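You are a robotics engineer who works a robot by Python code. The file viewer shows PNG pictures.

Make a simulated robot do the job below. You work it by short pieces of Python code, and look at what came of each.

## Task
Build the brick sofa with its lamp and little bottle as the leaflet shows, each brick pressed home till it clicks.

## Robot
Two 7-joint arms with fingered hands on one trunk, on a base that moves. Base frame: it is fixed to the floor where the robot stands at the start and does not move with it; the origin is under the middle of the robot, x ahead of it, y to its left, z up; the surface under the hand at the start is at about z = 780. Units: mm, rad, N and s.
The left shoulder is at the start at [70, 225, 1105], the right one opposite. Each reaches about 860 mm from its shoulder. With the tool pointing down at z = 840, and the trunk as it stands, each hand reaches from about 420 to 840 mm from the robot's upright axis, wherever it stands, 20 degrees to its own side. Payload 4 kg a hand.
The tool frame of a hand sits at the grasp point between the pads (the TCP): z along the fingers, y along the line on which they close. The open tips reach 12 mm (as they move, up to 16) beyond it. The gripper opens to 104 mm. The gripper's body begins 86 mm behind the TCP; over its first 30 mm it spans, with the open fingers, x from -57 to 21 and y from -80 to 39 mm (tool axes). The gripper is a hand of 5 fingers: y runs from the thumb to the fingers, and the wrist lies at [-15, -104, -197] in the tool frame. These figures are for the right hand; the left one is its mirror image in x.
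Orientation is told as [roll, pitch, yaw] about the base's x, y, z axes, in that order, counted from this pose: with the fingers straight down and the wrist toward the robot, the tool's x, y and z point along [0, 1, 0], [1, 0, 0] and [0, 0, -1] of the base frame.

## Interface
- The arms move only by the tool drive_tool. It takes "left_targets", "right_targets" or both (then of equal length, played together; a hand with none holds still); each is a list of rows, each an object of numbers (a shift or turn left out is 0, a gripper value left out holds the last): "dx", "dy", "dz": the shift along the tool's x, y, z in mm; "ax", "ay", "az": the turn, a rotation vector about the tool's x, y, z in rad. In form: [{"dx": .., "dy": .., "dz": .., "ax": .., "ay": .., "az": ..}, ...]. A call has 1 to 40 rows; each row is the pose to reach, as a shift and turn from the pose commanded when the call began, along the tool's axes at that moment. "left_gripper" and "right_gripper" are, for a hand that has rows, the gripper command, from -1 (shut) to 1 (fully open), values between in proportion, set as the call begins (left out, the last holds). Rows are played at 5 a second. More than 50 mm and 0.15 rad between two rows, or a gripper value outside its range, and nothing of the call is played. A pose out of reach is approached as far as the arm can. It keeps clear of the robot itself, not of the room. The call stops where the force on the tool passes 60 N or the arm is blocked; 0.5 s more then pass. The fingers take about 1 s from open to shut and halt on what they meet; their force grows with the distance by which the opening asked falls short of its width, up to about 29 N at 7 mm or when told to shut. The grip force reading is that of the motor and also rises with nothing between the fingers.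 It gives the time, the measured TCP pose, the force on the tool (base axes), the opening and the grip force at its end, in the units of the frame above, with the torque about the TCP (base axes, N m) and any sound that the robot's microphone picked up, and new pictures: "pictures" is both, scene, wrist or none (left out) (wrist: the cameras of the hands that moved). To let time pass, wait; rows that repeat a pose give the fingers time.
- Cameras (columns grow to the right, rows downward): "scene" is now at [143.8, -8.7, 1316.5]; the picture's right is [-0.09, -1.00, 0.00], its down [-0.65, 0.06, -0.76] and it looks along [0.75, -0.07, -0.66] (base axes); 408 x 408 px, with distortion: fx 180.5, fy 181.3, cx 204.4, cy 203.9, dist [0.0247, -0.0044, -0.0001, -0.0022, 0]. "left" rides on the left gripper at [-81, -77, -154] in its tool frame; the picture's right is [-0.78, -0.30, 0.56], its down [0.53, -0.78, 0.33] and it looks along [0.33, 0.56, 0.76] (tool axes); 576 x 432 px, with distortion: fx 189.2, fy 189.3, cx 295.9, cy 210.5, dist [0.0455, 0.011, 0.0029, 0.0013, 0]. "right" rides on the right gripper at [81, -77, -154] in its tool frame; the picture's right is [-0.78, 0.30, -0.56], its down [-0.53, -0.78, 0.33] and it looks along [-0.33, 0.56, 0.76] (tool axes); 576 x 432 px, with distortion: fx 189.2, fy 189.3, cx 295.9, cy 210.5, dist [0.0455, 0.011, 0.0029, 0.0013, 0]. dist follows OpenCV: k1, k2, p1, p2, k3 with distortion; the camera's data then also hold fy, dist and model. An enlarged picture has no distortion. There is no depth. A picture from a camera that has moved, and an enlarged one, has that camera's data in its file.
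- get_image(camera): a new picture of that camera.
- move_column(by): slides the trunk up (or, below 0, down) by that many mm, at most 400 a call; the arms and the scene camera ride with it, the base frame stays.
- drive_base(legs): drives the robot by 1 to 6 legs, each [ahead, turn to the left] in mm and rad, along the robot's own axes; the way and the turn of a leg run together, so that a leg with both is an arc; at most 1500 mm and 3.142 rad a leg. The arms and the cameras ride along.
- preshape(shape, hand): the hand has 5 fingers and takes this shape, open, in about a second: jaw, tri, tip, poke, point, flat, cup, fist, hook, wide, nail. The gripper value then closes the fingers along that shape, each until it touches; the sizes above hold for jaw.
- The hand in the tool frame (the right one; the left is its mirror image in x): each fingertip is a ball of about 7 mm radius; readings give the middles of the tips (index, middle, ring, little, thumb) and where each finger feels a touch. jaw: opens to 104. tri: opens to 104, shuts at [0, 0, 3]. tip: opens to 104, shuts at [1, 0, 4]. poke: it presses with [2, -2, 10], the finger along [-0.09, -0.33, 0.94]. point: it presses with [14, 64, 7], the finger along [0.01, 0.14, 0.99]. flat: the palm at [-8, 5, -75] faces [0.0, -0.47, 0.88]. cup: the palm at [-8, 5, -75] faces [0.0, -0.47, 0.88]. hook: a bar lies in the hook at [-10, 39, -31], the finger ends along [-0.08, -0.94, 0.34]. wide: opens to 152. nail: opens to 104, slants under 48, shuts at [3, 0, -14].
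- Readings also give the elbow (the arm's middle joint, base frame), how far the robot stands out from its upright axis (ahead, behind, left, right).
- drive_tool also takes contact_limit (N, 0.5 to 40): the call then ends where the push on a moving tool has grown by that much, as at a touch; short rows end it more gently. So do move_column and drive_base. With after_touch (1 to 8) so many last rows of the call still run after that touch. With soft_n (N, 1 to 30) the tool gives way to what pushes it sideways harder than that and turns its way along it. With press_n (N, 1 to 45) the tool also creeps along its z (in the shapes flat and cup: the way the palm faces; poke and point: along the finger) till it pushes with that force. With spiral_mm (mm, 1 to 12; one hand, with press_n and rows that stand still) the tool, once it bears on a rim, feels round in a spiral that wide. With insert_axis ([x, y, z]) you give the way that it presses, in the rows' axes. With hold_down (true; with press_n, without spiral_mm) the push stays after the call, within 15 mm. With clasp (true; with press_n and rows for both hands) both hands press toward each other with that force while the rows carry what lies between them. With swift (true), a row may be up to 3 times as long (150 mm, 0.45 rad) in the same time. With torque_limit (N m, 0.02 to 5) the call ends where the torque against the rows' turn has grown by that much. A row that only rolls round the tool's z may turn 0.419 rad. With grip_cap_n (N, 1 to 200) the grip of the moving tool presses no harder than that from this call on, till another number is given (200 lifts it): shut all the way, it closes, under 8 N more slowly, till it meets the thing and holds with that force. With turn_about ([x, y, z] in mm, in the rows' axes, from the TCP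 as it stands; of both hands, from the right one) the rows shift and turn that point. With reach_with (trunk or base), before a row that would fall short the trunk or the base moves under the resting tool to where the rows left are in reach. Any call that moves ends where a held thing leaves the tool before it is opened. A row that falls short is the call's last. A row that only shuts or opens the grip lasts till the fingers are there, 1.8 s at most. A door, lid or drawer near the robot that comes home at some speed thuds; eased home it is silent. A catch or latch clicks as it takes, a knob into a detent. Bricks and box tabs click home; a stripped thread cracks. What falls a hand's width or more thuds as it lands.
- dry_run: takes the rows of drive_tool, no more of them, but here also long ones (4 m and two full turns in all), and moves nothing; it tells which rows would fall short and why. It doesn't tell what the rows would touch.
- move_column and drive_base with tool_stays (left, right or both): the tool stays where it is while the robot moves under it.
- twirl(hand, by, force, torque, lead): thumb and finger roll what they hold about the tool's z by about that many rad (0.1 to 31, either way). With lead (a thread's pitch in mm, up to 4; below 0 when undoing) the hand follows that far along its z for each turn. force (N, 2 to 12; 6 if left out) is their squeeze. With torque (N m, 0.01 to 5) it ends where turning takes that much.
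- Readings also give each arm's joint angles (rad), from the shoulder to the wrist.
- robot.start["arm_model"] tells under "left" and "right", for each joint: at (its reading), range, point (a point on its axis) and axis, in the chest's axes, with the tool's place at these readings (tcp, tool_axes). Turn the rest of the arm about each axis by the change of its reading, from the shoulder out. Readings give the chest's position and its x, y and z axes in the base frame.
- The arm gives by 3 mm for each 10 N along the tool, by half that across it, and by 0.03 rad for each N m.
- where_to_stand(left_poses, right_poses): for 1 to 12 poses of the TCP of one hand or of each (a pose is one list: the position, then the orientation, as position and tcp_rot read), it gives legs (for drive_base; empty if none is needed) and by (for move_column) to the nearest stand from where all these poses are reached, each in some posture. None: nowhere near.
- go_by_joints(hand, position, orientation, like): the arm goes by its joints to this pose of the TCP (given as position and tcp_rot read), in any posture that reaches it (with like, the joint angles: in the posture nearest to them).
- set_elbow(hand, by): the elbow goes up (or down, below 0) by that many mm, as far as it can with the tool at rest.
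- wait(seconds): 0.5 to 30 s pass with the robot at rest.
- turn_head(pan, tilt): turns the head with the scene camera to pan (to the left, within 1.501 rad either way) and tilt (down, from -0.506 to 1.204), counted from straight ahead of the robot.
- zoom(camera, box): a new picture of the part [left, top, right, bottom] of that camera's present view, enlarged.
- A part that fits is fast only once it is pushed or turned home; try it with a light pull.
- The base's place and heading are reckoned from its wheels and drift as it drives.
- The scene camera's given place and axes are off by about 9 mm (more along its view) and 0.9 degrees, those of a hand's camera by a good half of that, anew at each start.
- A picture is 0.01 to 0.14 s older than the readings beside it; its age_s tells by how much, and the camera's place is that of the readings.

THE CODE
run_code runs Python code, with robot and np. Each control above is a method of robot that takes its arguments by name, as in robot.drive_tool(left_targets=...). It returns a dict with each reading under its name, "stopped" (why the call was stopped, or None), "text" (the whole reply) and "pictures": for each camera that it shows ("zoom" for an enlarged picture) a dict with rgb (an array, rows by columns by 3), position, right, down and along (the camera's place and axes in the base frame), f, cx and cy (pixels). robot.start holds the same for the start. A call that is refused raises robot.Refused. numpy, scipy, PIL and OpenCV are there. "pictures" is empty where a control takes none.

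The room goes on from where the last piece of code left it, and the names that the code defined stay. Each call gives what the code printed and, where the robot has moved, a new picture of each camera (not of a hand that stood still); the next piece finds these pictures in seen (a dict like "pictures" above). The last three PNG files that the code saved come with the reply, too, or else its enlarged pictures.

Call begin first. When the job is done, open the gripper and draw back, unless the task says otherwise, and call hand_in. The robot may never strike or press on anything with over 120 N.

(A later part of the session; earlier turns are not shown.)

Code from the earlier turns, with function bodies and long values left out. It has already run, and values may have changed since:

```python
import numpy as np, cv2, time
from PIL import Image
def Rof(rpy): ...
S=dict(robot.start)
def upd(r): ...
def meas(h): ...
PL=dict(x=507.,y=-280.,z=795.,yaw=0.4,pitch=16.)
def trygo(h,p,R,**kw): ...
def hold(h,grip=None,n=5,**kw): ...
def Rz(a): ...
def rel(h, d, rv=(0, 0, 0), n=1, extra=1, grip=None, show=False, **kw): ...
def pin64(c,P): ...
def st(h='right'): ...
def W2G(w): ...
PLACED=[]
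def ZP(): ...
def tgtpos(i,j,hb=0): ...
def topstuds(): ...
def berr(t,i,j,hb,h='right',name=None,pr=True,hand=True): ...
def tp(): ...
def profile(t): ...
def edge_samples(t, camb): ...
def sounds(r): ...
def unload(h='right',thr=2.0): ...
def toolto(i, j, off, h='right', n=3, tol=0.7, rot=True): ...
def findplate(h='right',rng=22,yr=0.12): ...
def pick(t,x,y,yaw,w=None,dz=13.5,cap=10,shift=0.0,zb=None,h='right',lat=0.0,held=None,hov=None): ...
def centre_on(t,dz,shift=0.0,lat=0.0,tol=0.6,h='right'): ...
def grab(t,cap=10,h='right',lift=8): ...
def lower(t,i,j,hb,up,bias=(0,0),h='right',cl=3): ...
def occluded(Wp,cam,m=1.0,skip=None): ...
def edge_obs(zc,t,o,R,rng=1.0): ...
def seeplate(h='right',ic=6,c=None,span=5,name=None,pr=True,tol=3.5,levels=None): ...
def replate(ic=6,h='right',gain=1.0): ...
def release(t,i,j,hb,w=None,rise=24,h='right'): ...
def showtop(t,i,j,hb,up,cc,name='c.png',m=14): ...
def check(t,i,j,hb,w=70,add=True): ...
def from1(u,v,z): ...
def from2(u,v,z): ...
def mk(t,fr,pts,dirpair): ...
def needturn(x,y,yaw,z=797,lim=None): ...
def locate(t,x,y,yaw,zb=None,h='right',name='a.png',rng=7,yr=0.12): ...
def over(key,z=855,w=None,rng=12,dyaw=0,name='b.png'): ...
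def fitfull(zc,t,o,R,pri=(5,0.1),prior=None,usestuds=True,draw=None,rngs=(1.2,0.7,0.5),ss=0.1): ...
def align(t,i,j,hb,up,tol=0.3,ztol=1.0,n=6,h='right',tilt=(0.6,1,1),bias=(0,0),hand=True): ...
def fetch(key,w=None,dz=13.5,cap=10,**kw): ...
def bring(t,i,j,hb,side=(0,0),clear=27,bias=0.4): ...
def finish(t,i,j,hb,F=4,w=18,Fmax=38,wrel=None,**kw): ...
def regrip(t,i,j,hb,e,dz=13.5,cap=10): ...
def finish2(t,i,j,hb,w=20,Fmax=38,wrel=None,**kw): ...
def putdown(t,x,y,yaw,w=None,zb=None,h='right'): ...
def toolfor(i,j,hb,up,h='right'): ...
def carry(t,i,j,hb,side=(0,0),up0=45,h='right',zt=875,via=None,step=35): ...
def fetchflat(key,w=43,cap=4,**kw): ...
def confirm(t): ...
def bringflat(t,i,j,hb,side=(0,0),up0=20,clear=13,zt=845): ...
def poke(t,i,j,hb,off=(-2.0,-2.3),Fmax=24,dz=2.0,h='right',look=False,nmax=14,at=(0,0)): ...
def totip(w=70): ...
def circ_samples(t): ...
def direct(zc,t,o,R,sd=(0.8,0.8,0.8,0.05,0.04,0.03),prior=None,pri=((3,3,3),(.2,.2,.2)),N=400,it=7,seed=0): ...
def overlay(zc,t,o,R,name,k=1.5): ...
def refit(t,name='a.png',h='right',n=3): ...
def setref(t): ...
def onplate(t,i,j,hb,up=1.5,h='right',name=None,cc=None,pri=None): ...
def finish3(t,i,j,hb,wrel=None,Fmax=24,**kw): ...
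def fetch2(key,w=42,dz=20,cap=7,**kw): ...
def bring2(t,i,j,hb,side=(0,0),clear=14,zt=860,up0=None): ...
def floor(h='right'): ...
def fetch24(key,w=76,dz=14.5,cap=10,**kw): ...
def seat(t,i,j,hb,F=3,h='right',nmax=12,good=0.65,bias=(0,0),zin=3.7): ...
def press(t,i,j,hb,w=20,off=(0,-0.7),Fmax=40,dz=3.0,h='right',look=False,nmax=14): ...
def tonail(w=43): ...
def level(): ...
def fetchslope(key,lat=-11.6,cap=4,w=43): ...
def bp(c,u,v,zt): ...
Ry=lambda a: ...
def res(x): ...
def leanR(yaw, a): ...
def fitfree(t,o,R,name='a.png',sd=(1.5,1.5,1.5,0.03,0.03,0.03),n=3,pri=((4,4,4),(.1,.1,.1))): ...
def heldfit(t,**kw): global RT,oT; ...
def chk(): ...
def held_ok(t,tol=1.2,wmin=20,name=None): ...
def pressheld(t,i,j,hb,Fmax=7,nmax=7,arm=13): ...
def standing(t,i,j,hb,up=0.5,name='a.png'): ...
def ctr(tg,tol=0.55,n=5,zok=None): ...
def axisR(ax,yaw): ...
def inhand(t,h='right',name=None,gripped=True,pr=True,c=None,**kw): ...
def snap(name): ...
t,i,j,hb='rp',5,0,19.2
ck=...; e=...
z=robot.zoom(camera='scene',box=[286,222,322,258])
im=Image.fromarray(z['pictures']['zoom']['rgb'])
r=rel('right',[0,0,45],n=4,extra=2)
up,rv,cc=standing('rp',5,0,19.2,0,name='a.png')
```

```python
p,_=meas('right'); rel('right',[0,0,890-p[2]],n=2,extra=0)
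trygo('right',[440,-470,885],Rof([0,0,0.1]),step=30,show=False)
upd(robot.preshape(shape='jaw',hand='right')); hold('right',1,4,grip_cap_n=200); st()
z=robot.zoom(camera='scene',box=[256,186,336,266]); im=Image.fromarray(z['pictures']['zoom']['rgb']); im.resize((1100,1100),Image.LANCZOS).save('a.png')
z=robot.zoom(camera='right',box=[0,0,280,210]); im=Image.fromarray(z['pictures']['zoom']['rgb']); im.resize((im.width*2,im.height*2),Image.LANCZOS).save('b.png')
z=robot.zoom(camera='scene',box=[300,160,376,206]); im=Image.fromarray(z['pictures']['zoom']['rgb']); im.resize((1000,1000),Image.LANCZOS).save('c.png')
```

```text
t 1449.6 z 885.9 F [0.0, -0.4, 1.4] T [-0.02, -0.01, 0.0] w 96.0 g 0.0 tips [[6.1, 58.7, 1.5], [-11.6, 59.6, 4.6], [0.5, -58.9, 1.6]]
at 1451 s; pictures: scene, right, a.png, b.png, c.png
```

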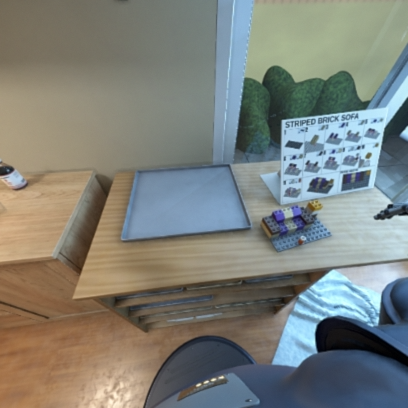

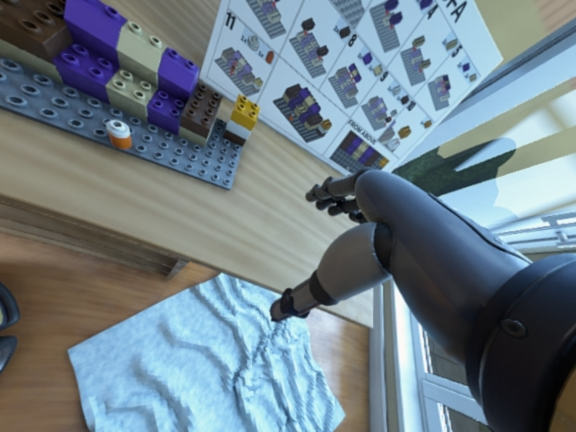

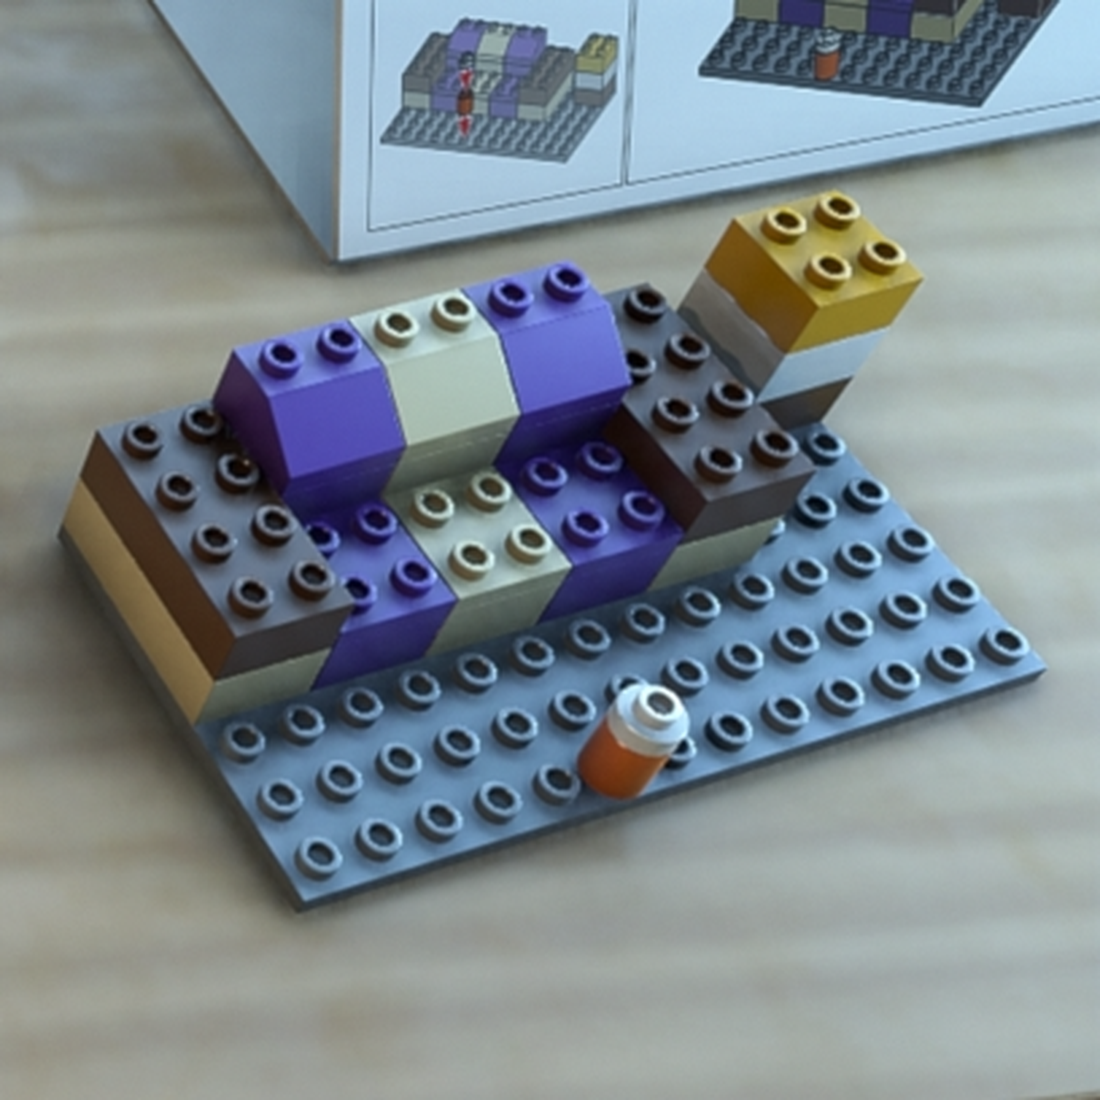

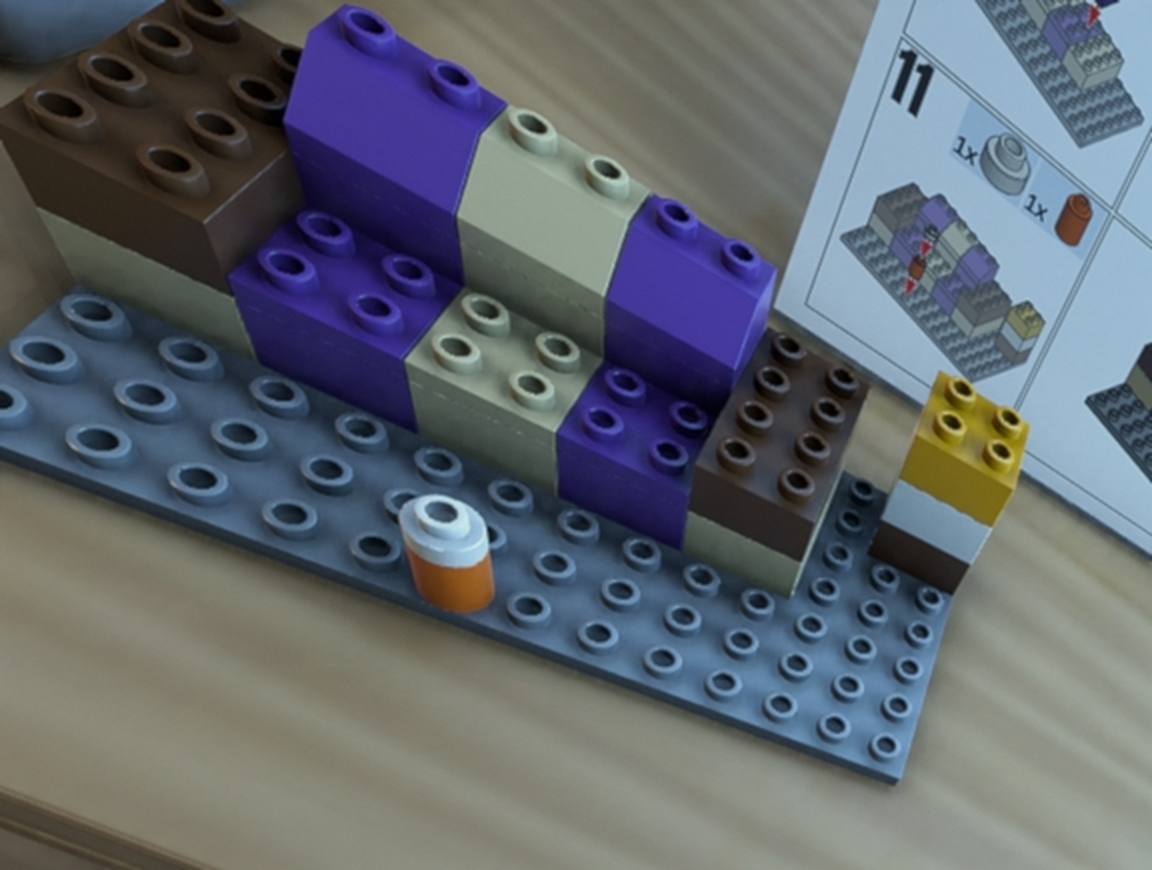

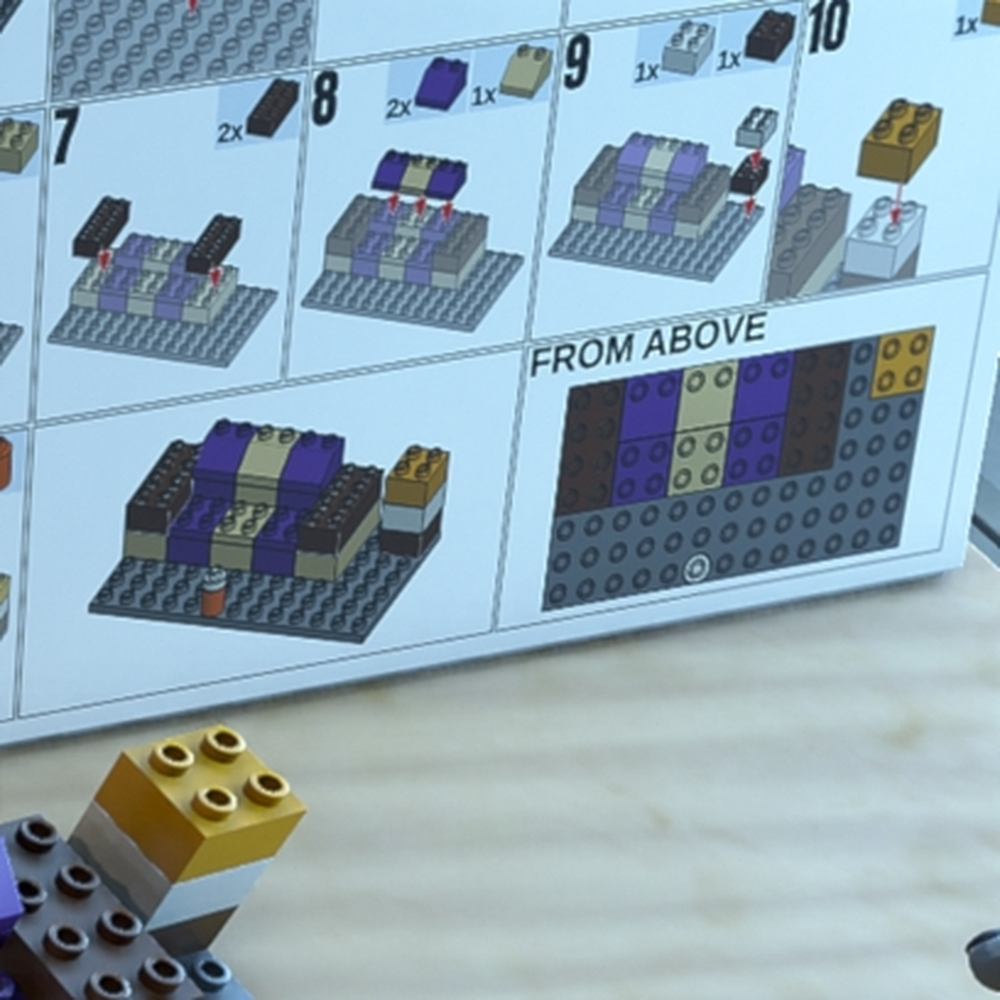

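```python
trygo('right',[430,-490,960],Rof([0,0,0.0]),step=30,show=False)
r=upd(robot.wait(seconds=2)); print(sounds(r)); print(S['left_position'],S['left_width'],S['right_position'],S['right_width'])
print('plate shift mm',np.hypot(PL['x']-508.6,PL['y']+275.4).round(1),'turn deg',np.degrees(PL['yaw']-0.3996).round(1))
```

```text
[]
[199.1, 449.0, 1083.0] 103.5 [428.3, -487.9, 959.6] 96.0
plate shift mm 11.5 turn deg -2.5
at 1456 s; pictures: scene, right
```

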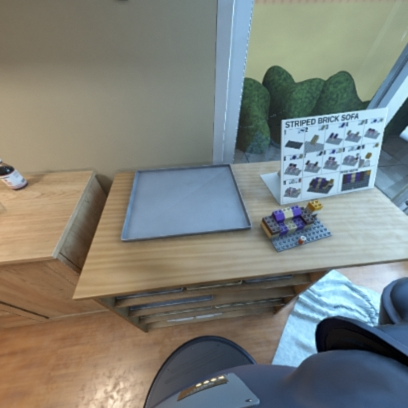

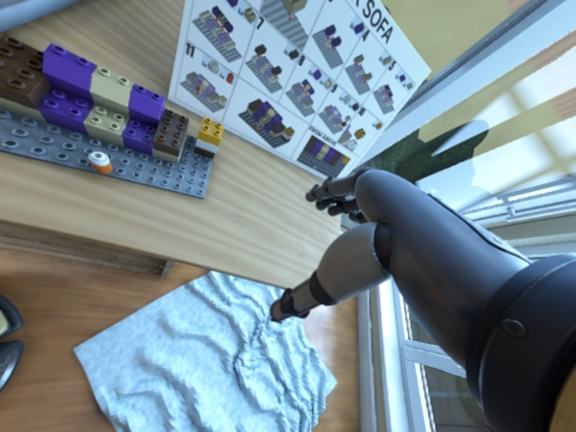

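Request:
hand_in()

```text
Handed in.
```

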